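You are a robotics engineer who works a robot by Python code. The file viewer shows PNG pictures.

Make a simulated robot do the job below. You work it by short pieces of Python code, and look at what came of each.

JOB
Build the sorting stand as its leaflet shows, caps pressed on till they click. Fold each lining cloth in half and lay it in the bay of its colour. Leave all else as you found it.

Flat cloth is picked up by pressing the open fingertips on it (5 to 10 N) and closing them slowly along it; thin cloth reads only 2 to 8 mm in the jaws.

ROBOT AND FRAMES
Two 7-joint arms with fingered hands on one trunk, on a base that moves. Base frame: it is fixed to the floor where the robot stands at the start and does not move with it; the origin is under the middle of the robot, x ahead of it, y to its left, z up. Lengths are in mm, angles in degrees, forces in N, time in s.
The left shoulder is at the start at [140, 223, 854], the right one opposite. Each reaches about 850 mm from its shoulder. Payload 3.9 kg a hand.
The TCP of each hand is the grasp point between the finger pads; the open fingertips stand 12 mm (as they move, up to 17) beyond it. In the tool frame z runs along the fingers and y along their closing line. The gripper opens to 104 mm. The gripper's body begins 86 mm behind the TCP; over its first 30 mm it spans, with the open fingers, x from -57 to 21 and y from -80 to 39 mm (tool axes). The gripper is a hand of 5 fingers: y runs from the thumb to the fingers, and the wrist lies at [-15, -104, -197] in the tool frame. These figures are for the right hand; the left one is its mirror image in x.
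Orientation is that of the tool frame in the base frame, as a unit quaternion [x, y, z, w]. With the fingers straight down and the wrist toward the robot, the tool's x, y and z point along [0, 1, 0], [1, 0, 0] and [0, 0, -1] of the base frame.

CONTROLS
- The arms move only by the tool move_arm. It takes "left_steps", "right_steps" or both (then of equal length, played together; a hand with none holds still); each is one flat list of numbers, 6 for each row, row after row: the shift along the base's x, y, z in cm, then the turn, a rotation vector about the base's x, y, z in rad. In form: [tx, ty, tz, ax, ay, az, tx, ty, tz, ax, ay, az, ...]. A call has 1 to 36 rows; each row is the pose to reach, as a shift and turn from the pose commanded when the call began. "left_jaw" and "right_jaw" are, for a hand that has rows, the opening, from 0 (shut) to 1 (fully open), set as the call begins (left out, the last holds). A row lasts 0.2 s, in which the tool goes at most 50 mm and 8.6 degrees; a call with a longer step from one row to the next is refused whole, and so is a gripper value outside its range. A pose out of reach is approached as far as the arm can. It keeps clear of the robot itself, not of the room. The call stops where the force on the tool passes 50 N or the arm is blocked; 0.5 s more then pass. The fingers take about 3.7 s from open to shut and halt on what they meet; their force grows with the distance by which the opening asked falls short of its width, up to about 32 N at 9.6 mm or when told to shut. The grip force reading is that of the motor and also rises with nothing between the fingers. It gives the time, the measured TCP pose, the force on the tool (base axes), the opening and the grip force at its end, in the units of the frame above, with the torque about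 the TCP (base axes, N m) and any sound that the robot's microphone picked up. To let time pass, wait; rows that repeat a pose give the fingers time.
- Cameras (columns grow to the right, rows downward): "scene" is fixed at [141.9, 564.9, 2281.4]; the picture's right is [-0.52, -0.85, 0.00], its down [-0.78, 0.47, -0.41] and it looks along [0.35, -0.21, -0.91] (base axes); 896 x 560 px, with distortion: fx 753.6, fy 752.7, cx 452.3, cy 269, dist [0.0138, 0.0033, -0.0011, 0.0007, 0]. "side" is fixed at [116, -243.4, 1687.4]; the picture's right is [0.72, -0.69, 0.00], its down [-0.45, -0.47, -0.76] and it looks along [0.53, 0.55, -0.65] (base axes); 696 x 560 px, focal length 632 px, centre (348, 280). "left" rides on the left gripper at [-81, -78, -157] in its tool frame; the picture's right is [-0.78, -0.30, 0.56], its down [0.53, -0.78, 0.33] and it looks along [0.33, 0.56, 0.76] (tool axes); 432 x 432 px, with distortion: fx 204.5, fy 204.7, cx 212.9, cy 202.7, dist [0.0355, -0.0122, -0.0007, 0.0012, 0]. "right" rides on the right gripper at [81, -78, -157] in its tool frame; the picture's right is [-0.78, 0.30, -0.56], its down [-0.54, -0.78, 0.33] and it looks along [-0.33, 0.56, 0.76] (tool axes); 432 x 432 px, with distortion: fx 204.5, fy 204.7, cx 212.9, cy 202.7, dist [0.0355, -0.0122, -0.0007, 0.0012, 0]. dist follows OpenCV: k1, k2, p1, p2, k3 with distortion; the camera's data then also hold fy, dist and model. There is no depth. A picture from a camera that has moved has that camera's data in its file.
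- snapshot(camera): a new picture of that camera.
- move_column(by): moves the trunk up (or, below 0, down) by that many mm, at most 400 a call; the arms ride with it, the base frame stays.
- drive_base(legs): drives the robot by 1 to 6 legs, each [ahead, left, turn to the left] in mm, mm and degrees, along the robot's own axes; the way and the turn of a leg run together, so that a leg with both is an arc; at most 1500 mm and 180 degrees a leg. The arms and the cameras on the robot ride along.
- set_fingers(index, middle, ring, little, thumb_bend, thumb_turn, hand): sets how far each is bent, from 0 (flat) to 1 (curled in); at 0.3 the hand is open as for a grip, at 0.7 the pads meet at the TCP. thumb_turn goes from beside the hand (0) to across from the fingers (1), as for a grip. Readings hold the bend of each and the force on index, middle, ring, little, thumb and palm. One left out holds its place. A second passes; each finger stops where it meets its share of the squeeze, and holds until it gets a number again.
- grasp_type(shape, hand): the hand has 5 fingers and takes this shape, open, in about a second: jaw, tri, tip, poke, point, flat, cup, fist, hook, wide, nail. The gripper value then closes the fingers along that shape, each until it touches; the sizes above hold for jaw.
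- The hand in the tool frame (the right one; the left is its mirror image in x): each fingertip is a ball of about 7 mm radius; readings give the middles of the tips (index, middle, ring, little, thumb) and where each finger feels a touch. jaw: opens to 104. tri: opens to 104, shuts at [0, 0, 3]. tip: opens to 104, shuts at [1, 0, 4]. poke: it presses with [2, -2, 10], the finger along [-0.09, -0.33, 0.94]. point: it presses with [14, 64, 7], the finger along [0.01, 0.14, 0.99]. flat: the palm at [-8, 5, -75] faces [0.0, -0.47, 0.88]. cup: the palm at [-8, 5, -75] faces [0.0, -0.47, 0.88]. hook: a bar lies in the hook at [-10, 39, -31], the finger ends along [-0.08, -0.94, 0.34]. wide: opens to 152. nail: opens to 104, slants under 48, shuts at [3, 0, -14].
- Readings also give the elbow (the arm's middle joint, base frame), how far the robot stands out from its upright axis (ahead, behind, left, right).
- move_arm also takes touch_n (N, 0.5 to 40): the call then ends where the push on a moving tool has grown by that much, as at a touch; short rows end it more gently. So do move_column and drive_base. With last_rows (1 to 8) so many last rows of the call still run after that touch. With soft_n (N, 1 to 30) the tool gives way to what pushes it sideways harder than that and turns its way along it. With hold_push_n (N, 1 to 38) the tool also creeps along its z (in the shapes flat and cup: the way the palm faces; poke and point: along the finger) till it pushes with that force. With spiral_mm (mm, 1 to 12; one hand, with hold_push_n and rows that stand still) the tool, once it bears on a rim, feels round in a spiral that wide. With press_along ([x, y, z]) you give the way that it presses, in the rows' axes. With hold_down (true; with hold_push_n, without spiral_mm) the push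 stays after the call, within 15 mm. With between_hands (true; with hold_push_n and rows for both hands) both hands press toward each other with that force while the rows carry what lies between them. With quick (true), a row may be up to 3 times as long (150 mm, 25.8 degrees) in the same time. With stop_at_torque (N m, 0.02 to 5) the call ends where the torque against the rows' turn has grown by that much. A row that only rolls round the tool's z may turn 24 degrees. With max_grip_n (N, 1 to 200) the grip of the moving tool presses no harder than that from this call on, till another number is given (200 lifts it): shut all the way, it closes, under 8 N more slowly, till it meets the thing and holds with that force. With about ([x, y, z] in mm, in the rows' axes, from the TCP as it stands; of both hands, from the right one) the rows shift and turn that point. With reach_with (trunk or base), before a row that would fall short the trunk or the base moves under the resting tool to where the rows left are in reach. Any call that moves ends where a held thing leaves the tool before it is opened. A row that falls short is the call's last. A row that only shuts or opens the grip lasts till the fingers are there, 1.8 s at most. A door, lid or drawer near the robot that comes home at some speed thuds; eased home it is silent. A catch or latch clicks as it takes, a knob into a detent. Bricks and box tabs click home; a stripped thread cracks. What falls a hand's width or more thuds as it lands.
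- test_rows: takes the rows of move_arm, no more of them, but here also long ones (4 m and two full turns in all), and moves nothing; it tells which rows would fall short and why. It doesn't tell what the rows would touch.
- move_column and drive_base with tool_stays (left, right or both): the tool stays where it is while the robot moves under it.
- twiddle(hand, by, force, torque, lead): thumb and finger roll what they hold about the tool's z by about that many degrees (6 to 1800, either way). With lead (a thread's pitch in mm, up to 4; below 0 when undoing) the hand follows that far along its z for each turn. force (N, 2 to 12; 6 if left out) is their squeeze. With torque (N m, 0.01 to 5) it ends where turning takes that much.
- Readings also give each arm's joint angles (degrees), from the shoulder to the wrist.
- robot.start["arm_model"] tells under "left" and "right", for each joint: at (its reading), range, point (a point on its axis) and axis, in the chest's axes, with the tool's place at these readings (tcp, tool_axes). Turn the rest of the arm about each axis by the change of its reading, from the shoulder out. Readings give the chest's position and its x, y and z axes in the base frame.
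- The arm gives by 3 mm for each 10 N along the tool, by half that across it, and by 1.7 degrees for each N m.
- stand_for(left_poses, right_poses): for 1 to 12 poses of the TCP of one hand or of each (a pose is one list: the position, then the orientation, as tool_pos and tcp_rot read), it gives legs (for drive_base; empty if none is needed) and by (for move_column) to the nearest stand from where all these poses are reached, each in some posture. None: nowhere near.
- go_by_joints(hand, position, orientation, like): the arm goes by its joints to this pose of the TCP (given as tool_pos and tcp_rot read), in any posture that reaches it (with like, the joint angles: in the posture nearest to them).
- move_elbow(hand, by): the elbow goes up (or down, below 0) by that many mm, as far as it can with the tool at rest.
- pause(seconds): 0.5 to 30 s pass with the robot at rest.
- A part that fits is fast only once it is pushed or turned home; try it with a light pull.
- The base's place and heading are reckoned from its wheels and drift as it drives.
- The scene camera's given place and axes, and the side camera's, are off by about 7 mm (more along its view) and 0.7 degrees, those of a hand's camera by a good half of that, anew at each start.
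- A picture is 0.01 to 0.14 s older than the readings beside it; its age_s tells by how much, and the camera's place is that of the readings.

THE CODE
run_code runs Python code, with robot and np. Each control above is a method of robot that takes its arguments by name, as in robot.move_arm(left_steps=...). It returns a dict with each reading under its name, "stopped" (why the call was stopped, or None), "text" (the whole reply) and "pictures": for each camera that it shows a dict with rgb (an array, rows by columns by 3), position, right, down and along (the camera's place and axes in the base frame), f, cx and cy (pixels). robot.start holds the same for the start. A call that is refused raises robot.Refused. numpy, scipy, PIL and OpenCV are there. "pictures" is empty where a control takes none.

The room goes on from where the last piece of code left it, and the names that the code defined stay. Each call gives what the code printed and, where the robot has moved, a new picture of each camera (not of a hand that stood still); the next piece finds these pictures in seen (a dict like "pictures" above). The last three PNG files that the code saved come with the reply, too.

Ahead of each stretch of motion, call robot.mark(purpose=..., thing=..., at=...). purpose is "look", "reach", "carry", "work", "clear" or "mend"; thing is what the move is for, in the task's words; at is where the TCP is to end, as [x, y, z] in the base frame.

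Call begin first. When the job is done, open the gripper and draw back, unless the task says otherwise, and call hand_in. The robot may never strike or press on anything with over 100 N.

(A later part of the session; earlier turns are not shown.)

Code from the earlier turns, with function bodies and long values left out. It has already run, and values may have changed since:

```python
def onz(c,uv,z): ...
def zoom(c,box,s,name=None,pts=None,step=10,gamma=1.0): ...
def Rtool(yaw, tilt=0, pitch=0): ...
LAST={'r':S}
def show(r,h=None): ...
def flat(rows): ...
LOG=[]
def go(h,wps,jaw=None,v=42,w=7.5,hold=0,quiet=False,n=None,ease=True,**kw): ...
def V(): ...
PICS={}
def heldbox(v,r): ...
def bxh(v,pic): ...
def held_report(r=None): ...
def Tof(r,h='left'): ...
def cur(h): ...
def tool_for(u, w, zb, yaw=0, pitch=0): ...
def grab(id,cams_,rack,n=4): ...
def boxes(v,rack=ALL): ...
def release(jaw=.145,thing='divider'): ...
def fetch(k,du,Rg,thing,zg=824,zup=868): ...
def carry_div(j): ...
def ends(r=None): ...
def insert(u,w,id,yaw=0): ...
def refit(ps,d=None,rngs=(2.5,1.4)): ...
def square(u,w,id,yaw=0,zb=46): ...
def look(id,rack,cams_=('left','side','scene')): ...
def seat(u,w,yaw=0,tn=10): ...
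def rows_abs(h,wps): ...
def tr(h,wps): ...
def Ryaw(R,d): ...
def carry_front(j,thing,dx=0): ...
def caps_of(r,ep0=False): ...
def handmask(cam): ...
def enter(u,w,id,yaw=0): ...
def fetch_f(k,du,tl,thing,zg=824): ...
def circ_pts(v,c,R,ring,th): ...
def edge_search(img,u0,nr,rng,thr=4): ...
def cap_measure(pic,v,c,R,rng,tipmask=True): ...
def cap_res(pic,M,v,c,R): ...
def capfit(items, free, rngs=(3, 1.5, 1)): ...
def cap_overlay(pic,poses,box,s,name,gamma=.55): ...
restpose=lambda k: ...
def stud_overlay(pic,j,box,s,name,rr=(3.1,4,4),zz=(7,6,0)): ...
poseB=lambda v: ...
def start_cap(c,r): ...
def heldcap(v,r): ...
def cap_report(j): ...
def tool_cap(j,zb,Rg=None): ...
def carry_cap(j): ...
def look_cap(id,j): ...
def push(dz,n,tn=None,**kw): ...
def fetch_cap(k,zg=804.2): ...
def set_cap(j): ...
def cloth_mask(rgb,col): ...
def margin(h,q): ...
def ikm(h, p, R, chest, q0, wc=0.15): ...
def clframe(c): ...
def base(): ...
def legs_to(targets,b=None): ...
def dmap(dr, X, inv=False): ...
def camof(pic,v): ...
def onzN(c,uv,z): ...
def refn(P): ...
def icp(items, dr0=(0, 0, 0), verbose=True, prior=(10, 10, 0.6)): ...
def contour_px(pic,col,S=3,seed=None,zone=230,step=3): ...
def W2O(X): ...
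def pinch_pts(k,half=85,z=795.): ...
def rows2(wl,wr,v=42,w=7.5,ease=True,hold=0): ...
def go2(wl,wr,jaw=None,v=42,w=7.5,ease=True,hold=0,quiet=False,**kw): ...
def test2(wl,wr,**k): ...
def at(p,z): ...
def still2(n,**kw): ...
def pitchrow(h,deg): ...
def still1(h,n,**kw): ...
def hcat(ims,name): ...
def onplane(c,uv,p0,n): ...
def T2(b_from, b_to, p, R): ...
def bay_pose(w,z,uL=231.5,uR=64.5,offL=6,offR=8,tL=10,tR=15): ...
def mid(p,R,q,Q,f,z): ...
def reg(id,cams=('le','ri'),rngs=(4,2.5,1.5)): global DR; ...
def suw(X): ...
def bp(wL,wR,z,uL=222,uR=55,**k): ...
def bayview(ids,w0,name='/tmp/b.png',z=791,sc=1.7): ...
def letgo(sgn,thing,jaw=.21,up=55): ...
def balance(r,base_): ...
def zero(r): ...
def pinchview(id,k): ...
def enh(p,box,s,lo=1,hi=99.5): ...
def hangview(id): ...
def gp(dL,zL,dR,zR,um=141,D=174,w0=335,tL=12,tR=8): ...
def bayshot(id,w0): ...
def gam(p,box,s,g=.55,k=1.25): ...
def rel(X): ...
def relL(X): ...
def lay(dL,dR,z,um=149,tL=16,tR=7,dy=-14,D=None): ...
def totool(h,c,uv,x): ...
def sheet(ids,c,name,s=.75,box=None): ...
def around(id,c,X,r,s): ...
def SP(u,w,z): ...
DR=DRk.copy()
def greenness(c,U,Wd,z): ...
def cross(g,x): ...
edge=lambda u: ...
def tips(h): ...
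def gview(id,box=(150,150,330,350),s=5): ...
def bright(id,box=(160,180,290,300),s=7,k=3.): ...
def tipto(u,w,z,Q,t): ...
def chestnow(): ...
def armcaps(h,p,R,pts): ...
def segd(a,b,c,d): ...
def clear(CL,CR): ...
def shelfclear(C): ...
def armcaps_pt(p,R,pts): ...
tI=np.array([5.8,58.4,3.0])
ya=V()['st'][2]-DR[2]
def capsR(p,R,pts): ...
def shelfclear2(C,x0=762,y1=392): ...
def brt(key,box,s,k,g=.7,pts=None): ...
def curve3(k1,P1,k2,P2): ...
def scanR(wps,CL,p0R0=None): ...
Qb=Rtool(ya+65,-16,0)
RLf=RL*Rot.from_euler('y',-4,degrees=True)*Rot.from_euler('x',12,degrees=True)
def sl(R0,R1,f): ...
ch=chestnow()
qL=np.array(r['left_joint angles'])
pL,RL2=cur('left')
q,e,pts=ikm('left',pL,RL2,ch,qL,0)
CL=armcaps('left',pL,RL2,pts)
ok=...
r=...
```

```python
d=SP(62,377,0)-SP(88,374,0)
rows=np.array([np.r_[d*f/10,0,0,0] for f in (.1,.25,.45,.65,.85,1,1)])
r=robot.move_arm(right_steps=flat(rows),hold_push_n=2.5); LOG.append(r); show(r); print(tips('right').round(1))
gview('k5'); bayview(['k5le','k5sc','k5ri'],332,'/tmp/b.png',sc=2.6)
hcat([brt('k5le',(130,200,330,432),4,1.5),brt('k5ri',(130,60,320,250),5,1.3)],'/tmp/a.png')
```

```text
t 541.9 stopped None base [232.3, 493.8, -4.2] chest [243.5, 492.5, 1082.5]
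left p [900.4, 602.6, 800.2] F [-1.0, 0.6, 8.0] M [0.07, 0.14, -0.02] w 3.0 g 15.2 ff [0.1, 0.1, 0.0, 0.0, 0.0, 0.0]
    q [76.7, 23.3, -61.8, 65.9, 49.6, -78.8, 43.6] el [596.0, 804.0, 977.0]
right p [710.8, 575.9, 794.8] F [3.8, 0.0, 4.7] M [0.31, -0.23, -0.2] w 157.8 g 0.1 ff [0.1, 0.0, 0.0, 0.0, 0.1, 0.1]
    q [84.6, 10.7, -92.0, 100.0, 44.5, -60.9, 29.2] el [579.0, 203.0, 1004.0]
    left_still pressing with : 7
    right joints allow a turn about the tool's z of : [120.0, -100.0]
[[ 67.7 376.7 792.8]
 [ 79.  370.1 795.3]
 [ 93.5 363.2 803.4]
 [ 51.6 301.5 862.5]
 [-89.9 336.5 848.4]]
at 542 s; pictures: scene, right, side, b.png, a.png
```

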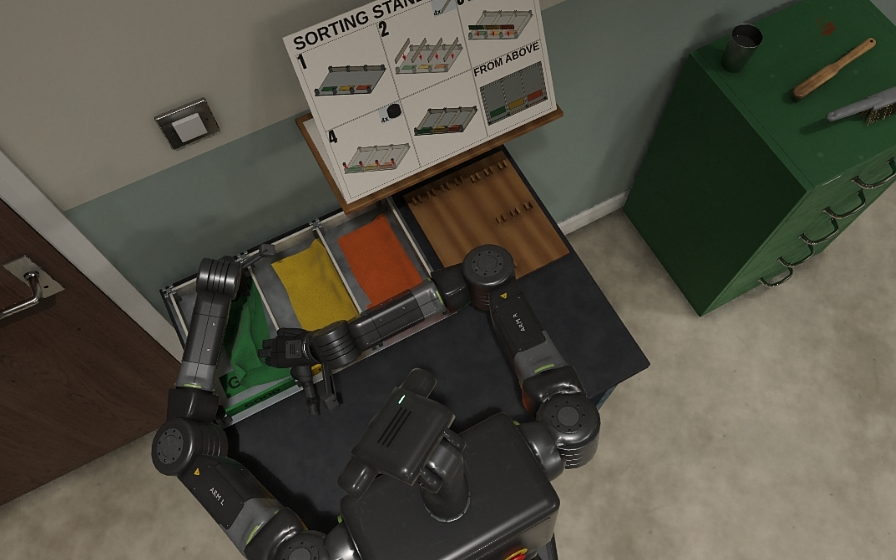

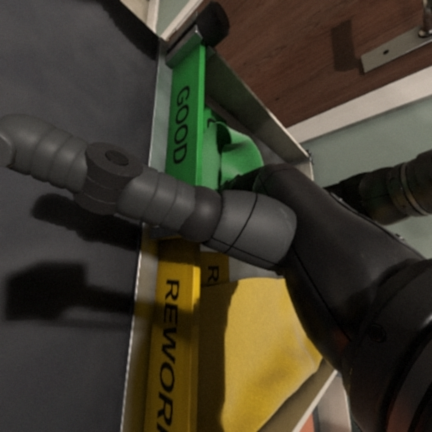

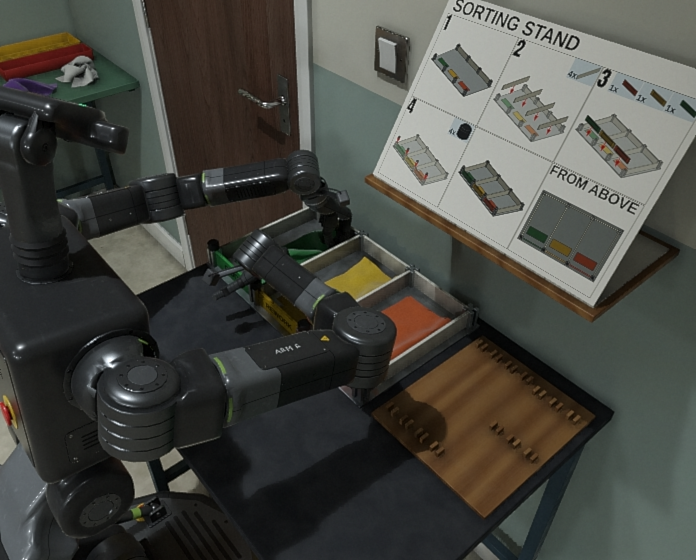

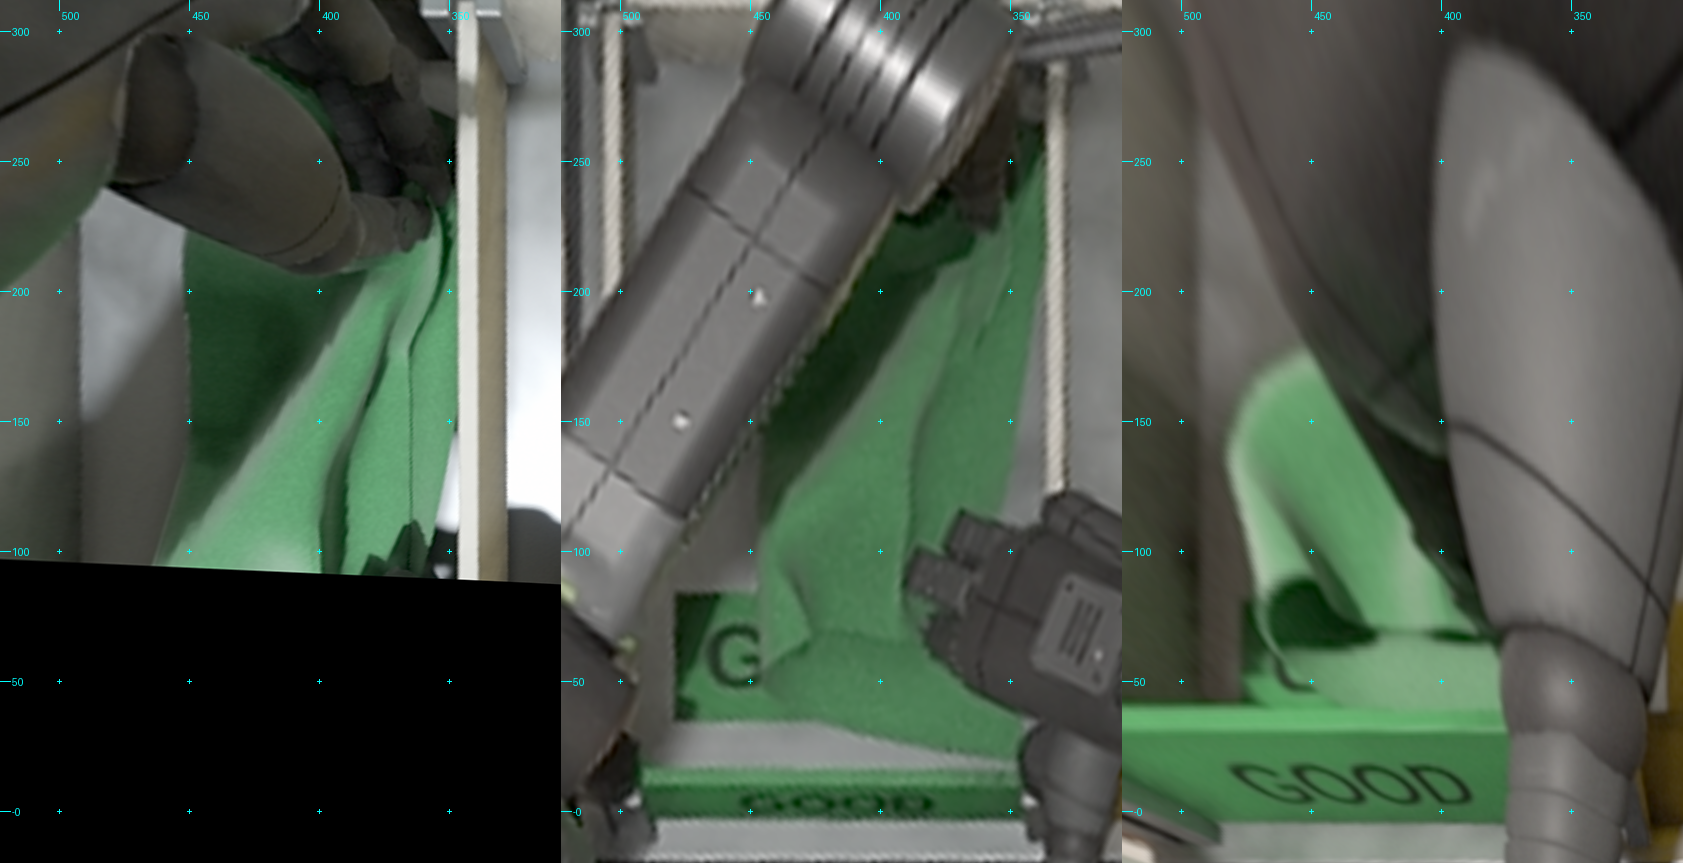

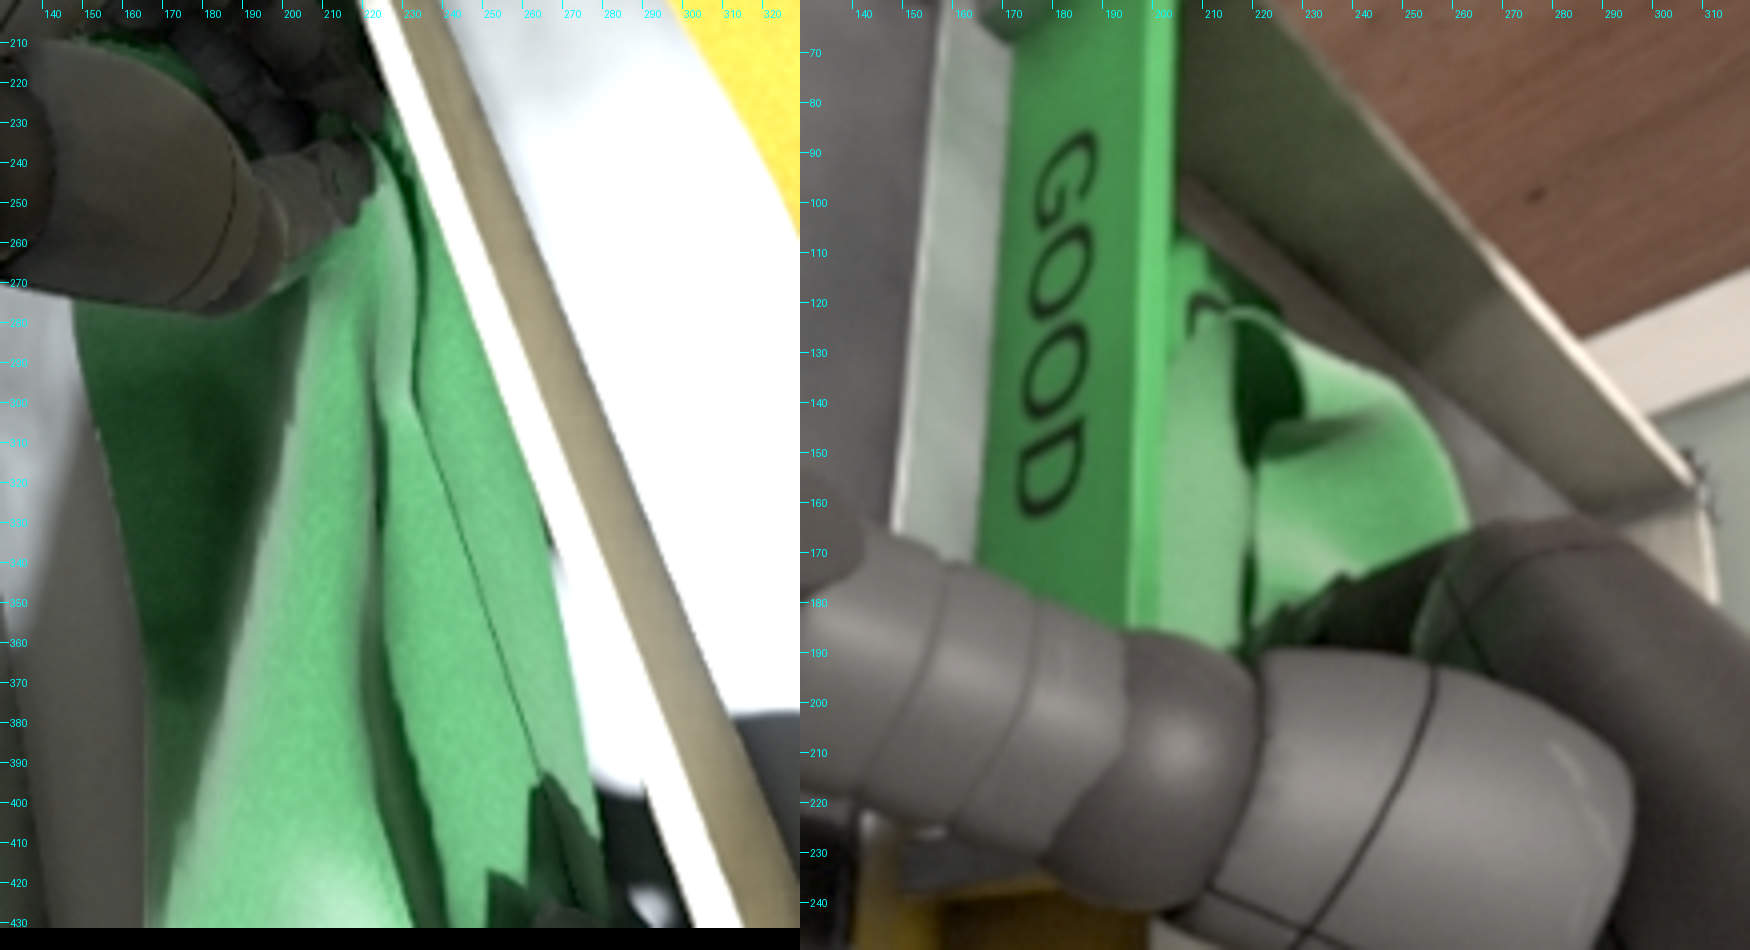

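```python
b=LAST['r']['left_bend']; print(b)
r=robot.set_fingers(thumb_bend=max(.3,b[4]-.17),hand='left'); LOG.append(r); show(r); print(r['left_bend'],tips('left').round(1))
gview('k6'); bayview(['k6le','k6sc','k6ri'],332,'/tmp/b.png',sc=2.6)
hcat([brt('k6le',(150,180,290,340),6,2.)],'/tmp/a.png')
```

```text
[0.7, 0.7, 1.0, 1.0, 0.69, 1.0]
t 542.9 stopped None base [232.3, 493.8, -4.2] chest [244.3, 492.4, 1082.4]
left p [899.6, 602.8, 797.0] F [0.4, -0.3, -0.1] M [0.04, 0.04, -0.02] w 14.7 g 0.1 ff [0.0, 0.0, 0.0, 0.0, 0.0, 0.0]
    q [76.6, 23.4, -62.1, 66.2, 49.3, -78.7, 43.3] el [595.0, 804.0, 976.0]
right p [709.5, 576.9, 795.0] F [1.0, -0.4, 5.1] M [0.38, -0.18, -0.03] w 157.4 g 0.0 ff [0.0, 0.1, 0.0, 0.0, 0.0, 0.0]
    q [84.6, 10.6, -92.0, 100.2, 44.7, -60.9, 29.1] el [579.0, 203.0, 1004.0]
    left_mean force : [0.07, 0.07, 2.9]
    right_mean force : [1.91, -0.49, 5.37]
[0.74, 0.74, 1.0, 1.0, 0.58, 1.0] [[227.9 355.9 797.3]
 [227.  371.8 798.3]
 [237.9 391.5 860.9]
 [234.  402.1 866.6]
 [198.4 362.6 800.2]]
at 543 s; pictures: scene, left, side, b.png, a.png
```

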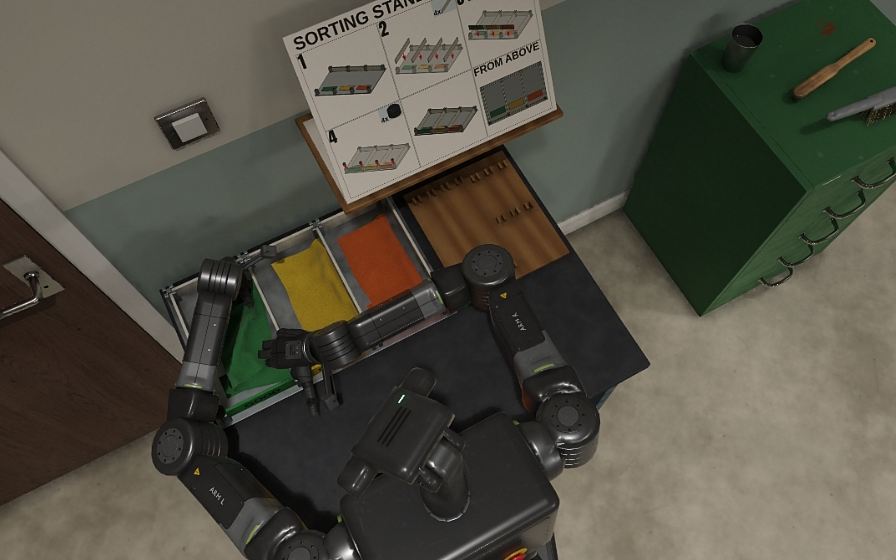

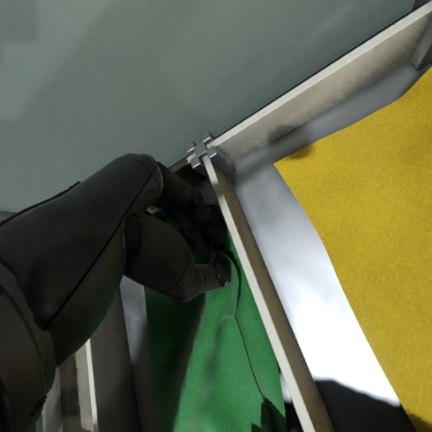

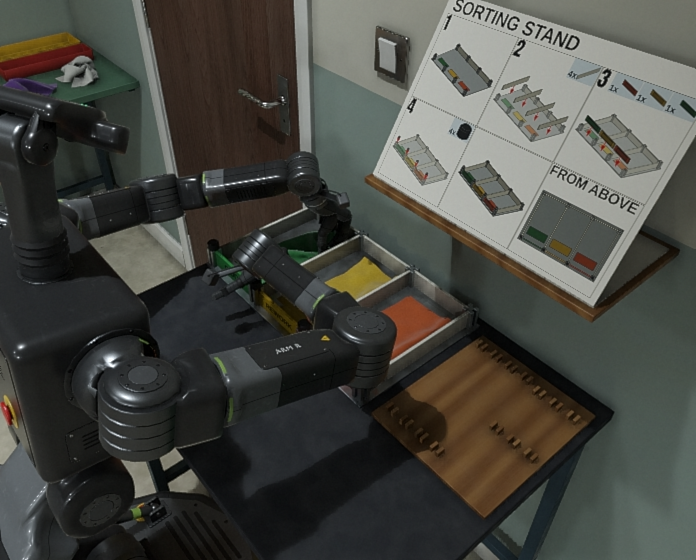

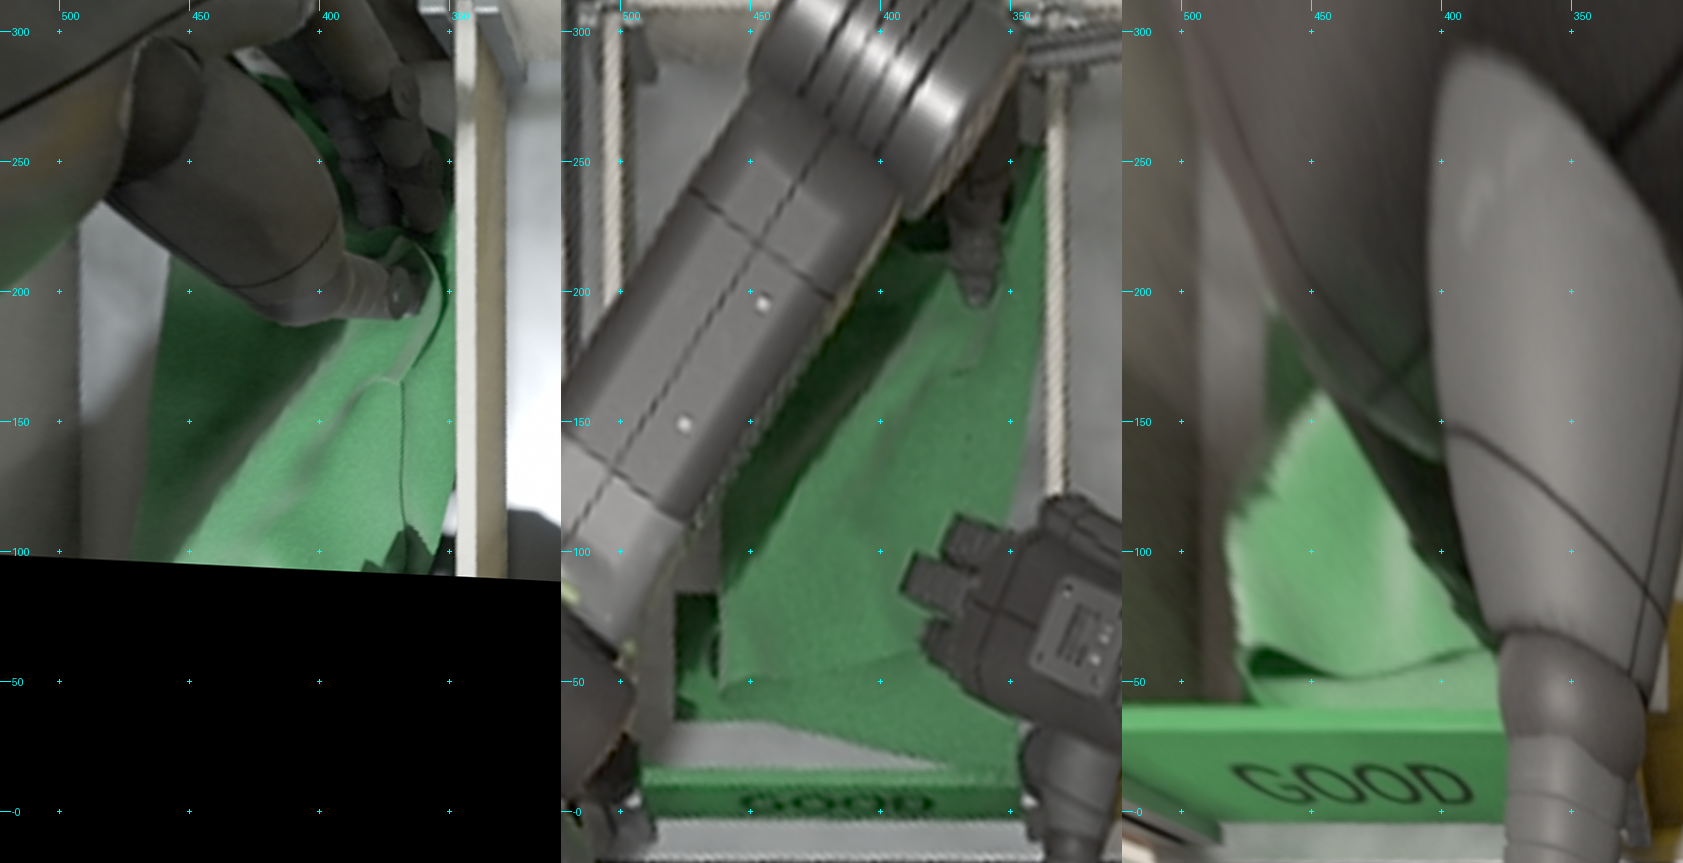

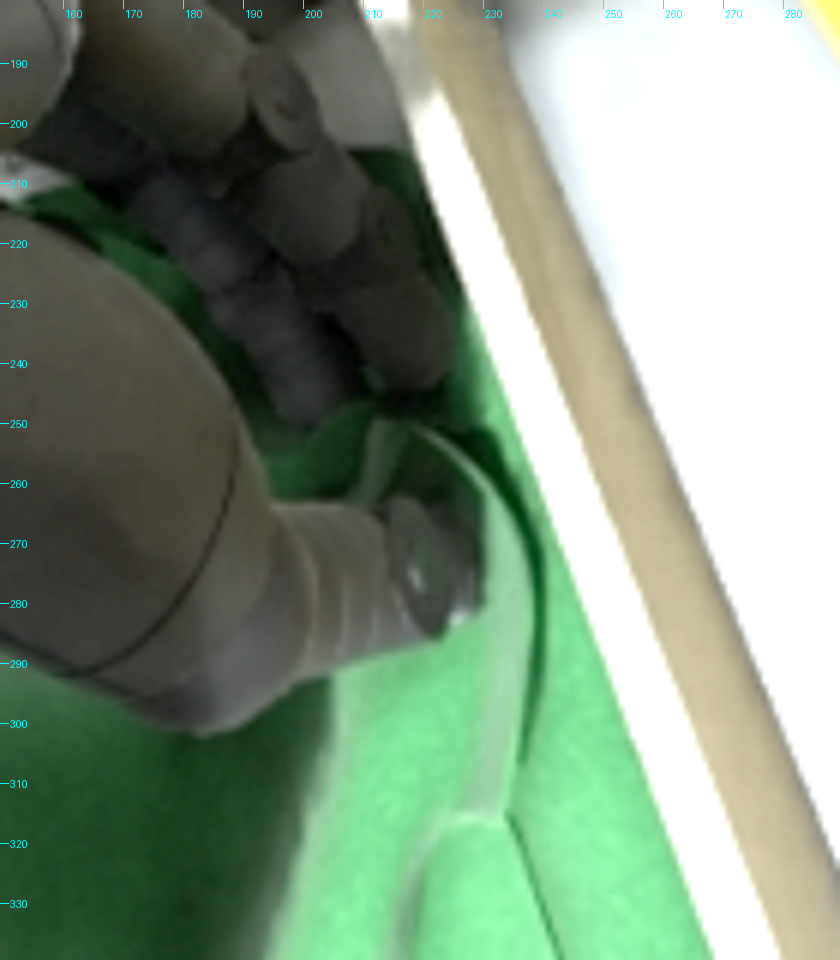

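```python
RL8=Rtool(ya+3,-4,9)
tL=np.array([-5.9,48.5,3.3])   # left index at jaw .8
Pa=tipto(232,356,828,RL8,tL)
ch=chestnow(); r=LAST['r']; qR=np.array(r['right_joint angles']); qL=np.array(r['left_joint angles'])
pR,RR=cur('right'); q,e,pts=ikm('right',pR,RR,ch,qR,0); CR=capsR(pR,RR,pts)
for P in (Pa,tipto(232,356,796,RL8,tL)):
    q,e,pts=ikm('left',P,RL8,ch,qL,.15); C=armcaps('left',P,RL8,pts); C['thumb']=(P+RL8.apply([0,-50,0]),P+RL8.apply([0,-55,-85]),18); c=clear(C,CR); print(suw(dmap(DR,P)).round(),e,c)
    assert c[0]>10
robot.mark(purpose='mend',thing='green lining cloth: let go of the pinch and reach for the far corner',at=[float(x) for x in Pa])
p,R=cur('left')
r=go('left',[(p+[-1,0,18],R),(Pa,RL8)],jaw=.8,v=9,hold=3); show(r,'right'); print(r['left_fingertips'],tips('left').round(1))
gview('k7'); bayview(['k7le','k7sc','k7ri'],332,'/tmp/b.png',sc=2.6)
hcat([brt('k7le',(130,130,310,340),5,2.)],'/tmp/a.png')
```

```text
[184. 360. 838.] 5.117974869260725e-05 (np.float64(26.29762804313488), 'thumb', 'fing')
[184. 360. 806.] 4.2734561533005615e-05 (np.float64(16.5828938450096), 'thumb', 'fing')
t 545.4 stopped None base [232.3, 493.8, -4.2] chest [244.0, 492.5, 1082.4]
left p [853.8, 604.4, 838.4] F [0.9, -0.5, -0.2] M [0.06, 0.11, -0.02] w 83.4 g 0.1 ff [0.0, 0.0, 0.1, 0.1, 0.0, 0.1]
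    q [74.7, 31.4, -59.1, 85.4, 50.3, -84.0, 48.2] el [578.0, 848.0, 975.0]
    left_mean force : [0.69, -0.49, -0.16]
    right_mean force : [0.36, -0.7, 5.81]
    left joints allow a turn about the tool's z of : [100.0, -100.0]
t 545.4 stopped None base [232.3, 493.8, -4.2] chest [244.0, 492.5, 1082.4]
right p [709.3, 577.2, 795.1] F [0.3, -0.8, 5.8] M [0.42, -0.21, -0.01] w 157.1 g 0.1 ff [0.1, 0.1, 0.1, 0.0, 0.1, 0.1]
    q [84.6, 10.7, -92.0, 100.2, 44.7, -60.8, 29.0] el [579.0, 203.0, 1004.0]
    left_mean force : [0.69, -0.49, -0.16]
    right_mean force : [0.36, -0.7, 5.81]
    left joints allow a turn about the tool's z of : [100.0, -100.0]
[[-9.1, 48.7, 4.5], [7.9, 49.4, 3.3], [26.0, -7.4, -54.7], [36.4, -7.9, -61.7], [-0.1, -48.6, 2.5]] [[231.9 352.7 826.8]
 [231.8 369.7 826.6]
 [183.9 390.1 891.5]
 [184.  401.  897.7]
 [135.7 357.6 843.8]]
at 545 s; pictures: scene, left, side, b.png, a.png
```

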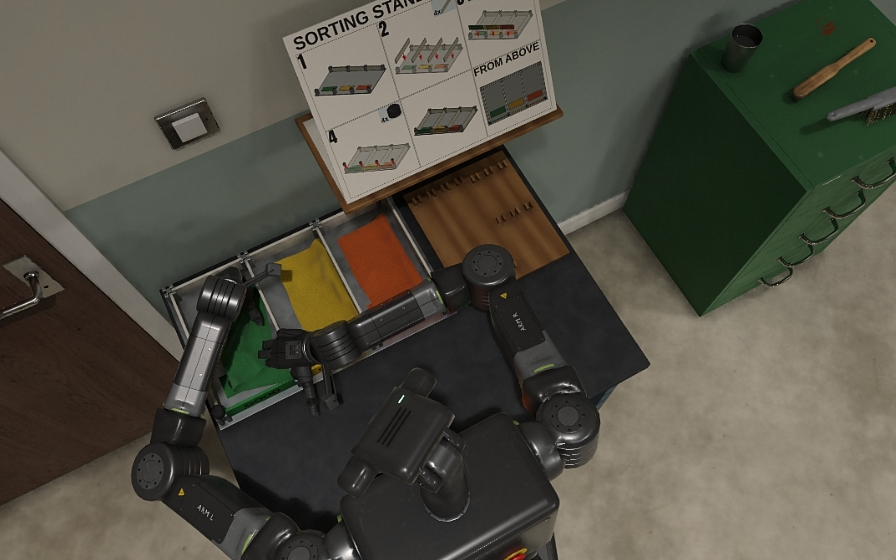

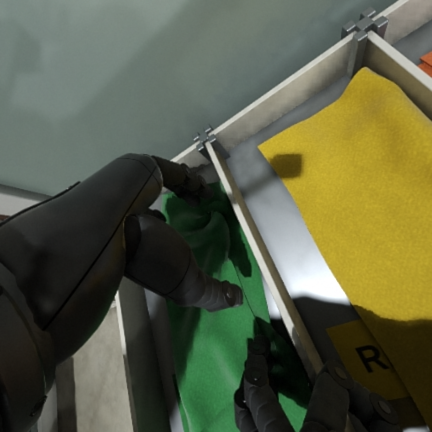

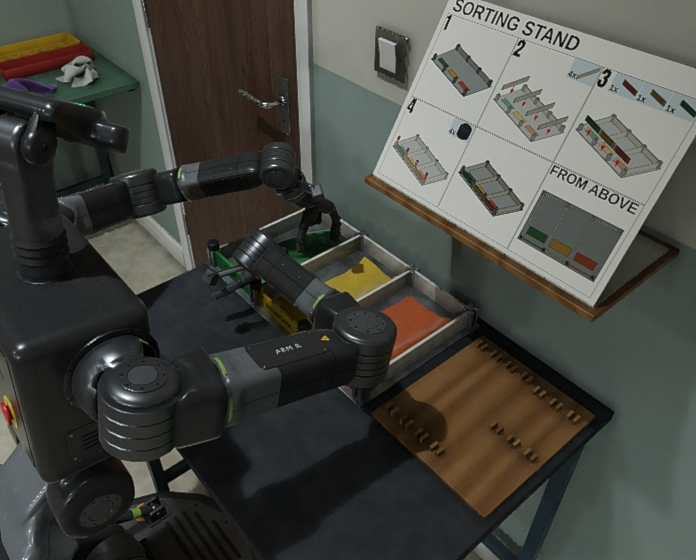

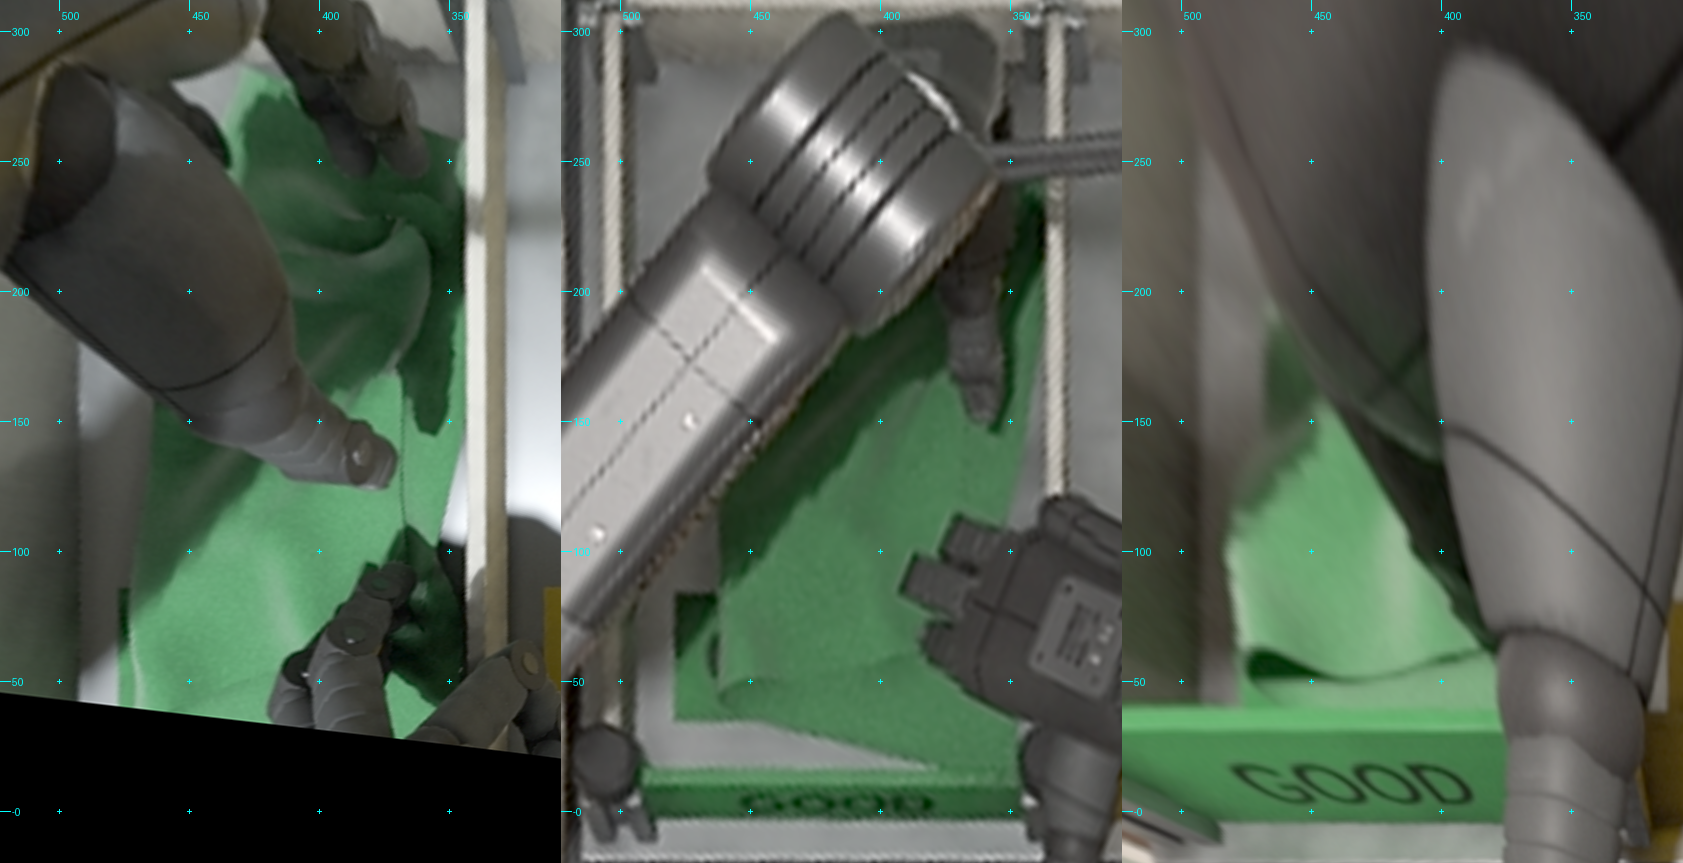

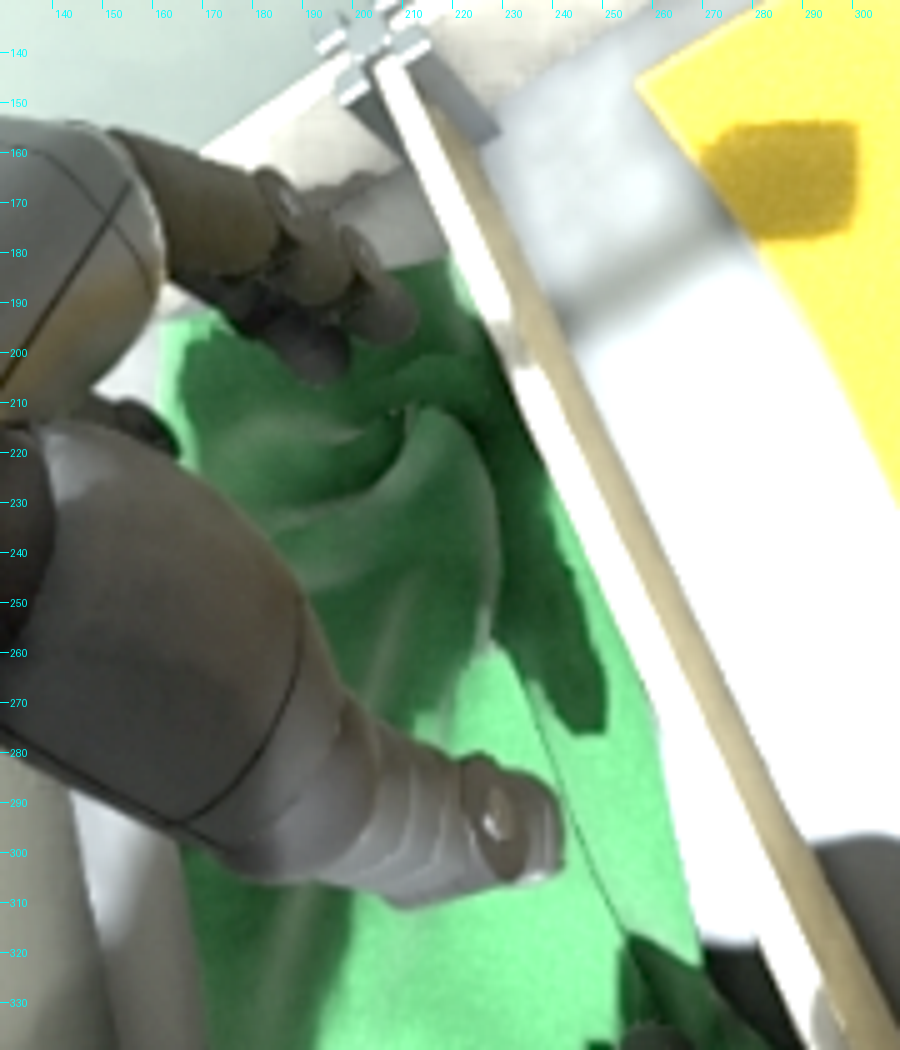

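```python
def enh2(key,box,s,lo=None,hi=None,pts=None):
    pl=PICS[key]['pic']; g=np.asarray(pl['rgb']).astype(float)[...,1]
    sub=g[box[1]:box[3],box[0]:box[2]]
    lo=np.percentile(sub,3) if lo is None else lo; hi=np.percentile(sub,70) if hi is None else hi
    b=dict(pl); b['rgb']=np.repeat(np.clip((g-lo)/(hi-lo),0,1)[...,None]*255,3,2).astype(np.uint8)
    return zoom(b,box,s,None,pts=pts,step=5,gamma=1)
gs=[np.asarray(PICS['k7le']['pic']['rgb']).astype(float)]
for i in range(3):
    r_=robot.snapshot(camera='left'); gs.append(np.asarray(r_['pictures']['left']['rgb']).astype(float))
PICS['k7av']=dict(PICS['k7le']); PICS['k7av']['pic']=dict(PICS['k7le']['pic']); PICS['k7av']['pic']['rgb']=np.mean(gs,0)
hcat([enh2('k7av',(155,170,245,250),12,12,52),enh2('k7si',(270,215,345,275),9,10,90)],'/tmp/a.png')
v=V(); c=camof(PICS['k7le'],v)
for px in [(215,200),(222,200),(228,207),(208,211),(200,208),(213,211),(218,181),(162,194),(226,260)]:
    print(px,suw(onz(c,np.array(px,float),790)).round(),suw(onz(c,np.array(px,float),805)).round())
```

```text
(215, 200) [238. 360. 790.] [231. 355. 805.]
(222, 200) [234. 352. 790.] [227. 348. 805.]
(228, 207) [222. 349. 790.] [216. 345. 805.]
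(208, 211) [230. 374. 790.] [224. 368. 805.]
(200, 208) [239. 382. 790.] [232. 376. 805.]
(213, 211) [227. 368. 790.] [221. 362. 805.]
(218, 181) [259. 347. 790.] [250. 343. 805.]
(162, 194) [287. 429. 790.] [277. 420. 805.]
(226, 260) [169. 374. 790.] [166. 369. 805.]
at 545 s; pictures: a.png
```

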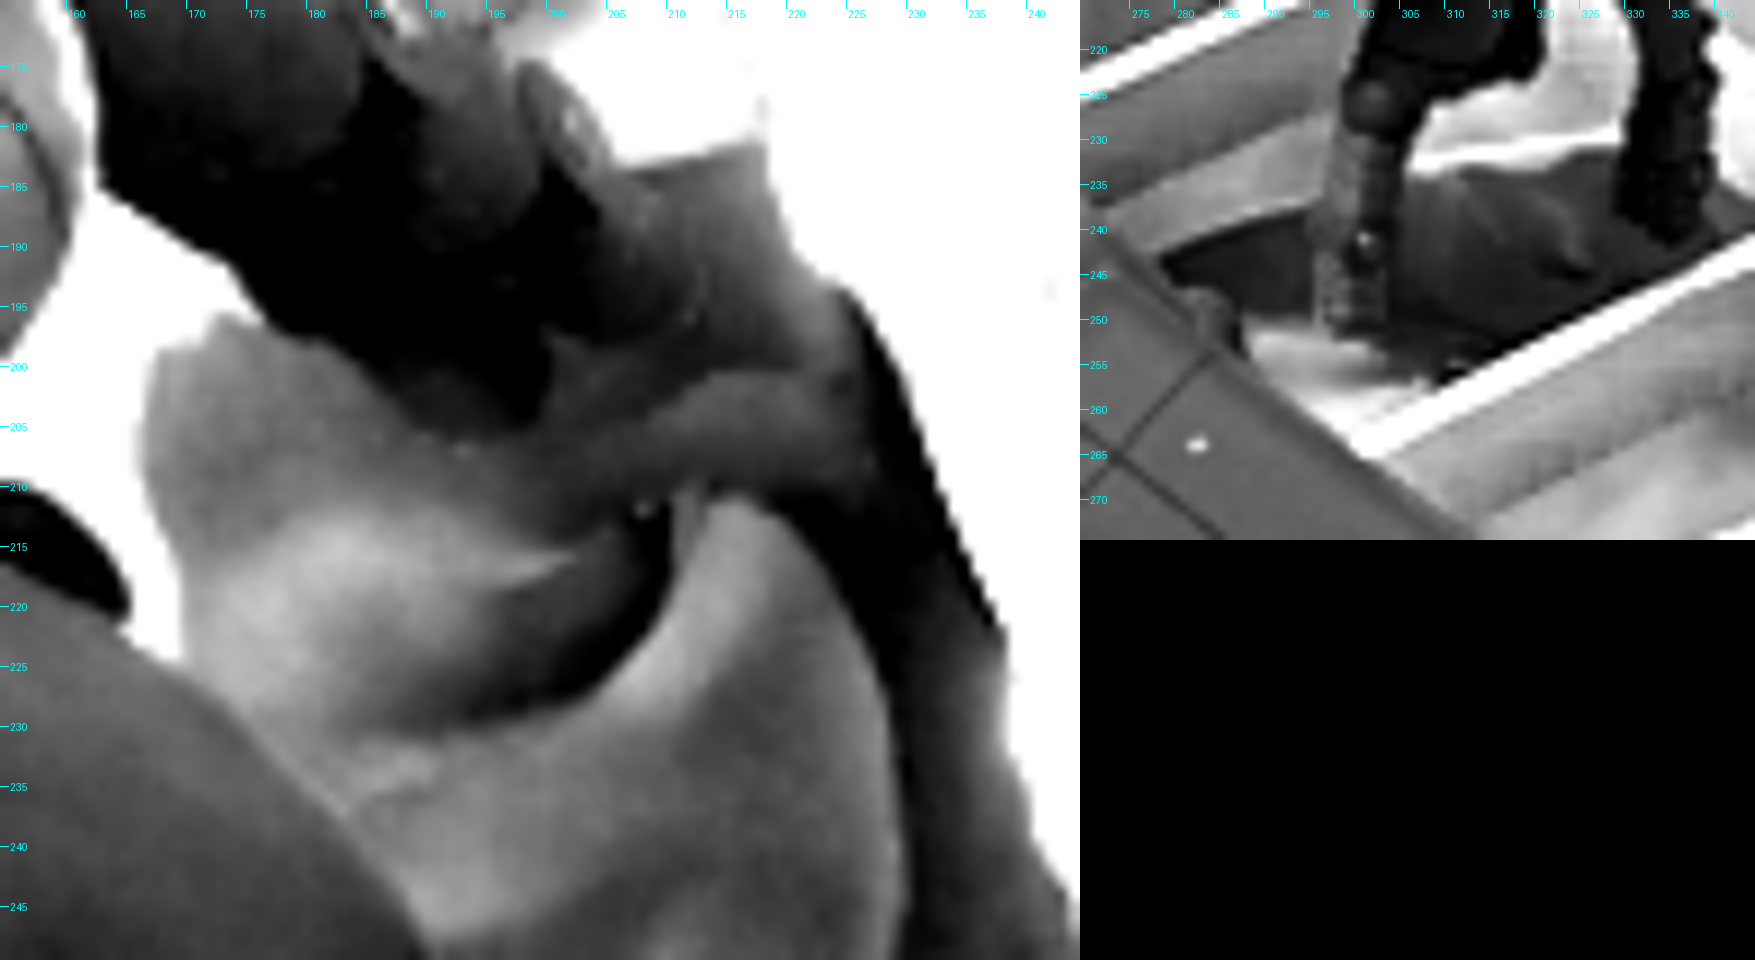

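```python
tL=np.array(LAST['r']['left_fingertips'][0])
P1=tipto(243,405,826,RL8,tL); P2=tipto(243,408,803,RL8,tL); P3=tipto(243,408,790,RL8,tL)
for P in (P1,P3):
    q,e,pts=ikm('left',P,RL8,ch,qL,.15); C=armcaps('left',P,RL8,pts); C['thumb']=(P+RL8.apply([0,-50,0]),P+RL8.apply([0,-55,-85]),18); c=clear(C,CR); print(e,c); assert c[0]>10
robot.mark(purpose='mend',thing='green lining cloth: pin the far end of the fold',at=[float(x) for x in tipto(243,408,795,RL8,tL)])
r=go('left',[(P1,RL8),(P2,RL8)],v=16)
if r['stopped'] is None and np.linalg.norm(r['left_contact_force'])<2.5:
    r=go('left',[(P3,RL8)],n=4,ease=False,touch_n=8)
print(tips('left').round(1)); show(r,'right')
gview('k8'); bayview(['k8le','k8sc','k8ri'],332,'/tmp/b.png',sc=2.6)
hcat([brt('k8le',(130,130,330,360),4.5,2.)],'/tmp/a.png')
```

```text
0.0004195774544077132 (np.float64(45.073893485476304), 'thumb', 'fing')
0.0008114613333435143 (np.float64(37.13615098684805), 'thumb', 'fing')
t 547.3 stopped None base [232.3, 493.8, -4.2] chest [244.0, 492.8, 1082.2]
left p [869.6, 658.9, 814.3] F [0.4, 0.1, -0.1] M [-0.02, 0.05, -0.04] w 83.4 g 0.1 ff [0.0, 0.0, 0.1, 0.1, 0.0, 0.1]
    q [72.4, 36.7, -58.8, 82.5, 52.0, -77.7, 41.9] el [561.0, 875.0, 971.0]
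    left joints allow a turn about the tool's z of : [90.0, -100.0]
t 548.4 stopped None base [232.3, 493.8, -4.2] chest [243.2, 492.7, 1082.3]
left p [869.6, 658.6, 805.5] F [0.8, -0.3, 6.8] M [0.07, -0.28, -0.02] w 82.7 g 0.1 ff [0.0, 0.0, 0.0, 0.1, 0.1, 0.1]
    q [71.5, 36.6, -58.9, 82.2, 51.2, -76.6, 41.9] el [560.0, 874.0, 966.0]
    left joints allow a turn about the tool's z of : [90.0, -100.0]
[[243.7 407.8 794.6]
 [243.3 424.9 794.7]
 [194.9 445.  858.7]
 [194.8 455.9 865. ]
 [147.4 413.  810.1]]
t 548.4 stopped None base [232.3, 493.8, -4.2] chest [243.2, 492.7, 1082.3]
right p [709.2, 577.1, 795.2] F [1.0, -0.4, 5.5] M [0.4, -0.17, -0.02] w 157.1 g 0.0 ff [0.0, 0.0, 0.1, 0.0, 0.0, 0.0]
    q [84.6, 10.7, -92.0, 100.1, 44.8, -60.8, 29.0] el [579.0, 203.0, 1004.0]
    left joints allow a turn about the tool's z of : [90.0, -100.0]
at 548 s; pictures: scene, left, side, b.png, a.png
```

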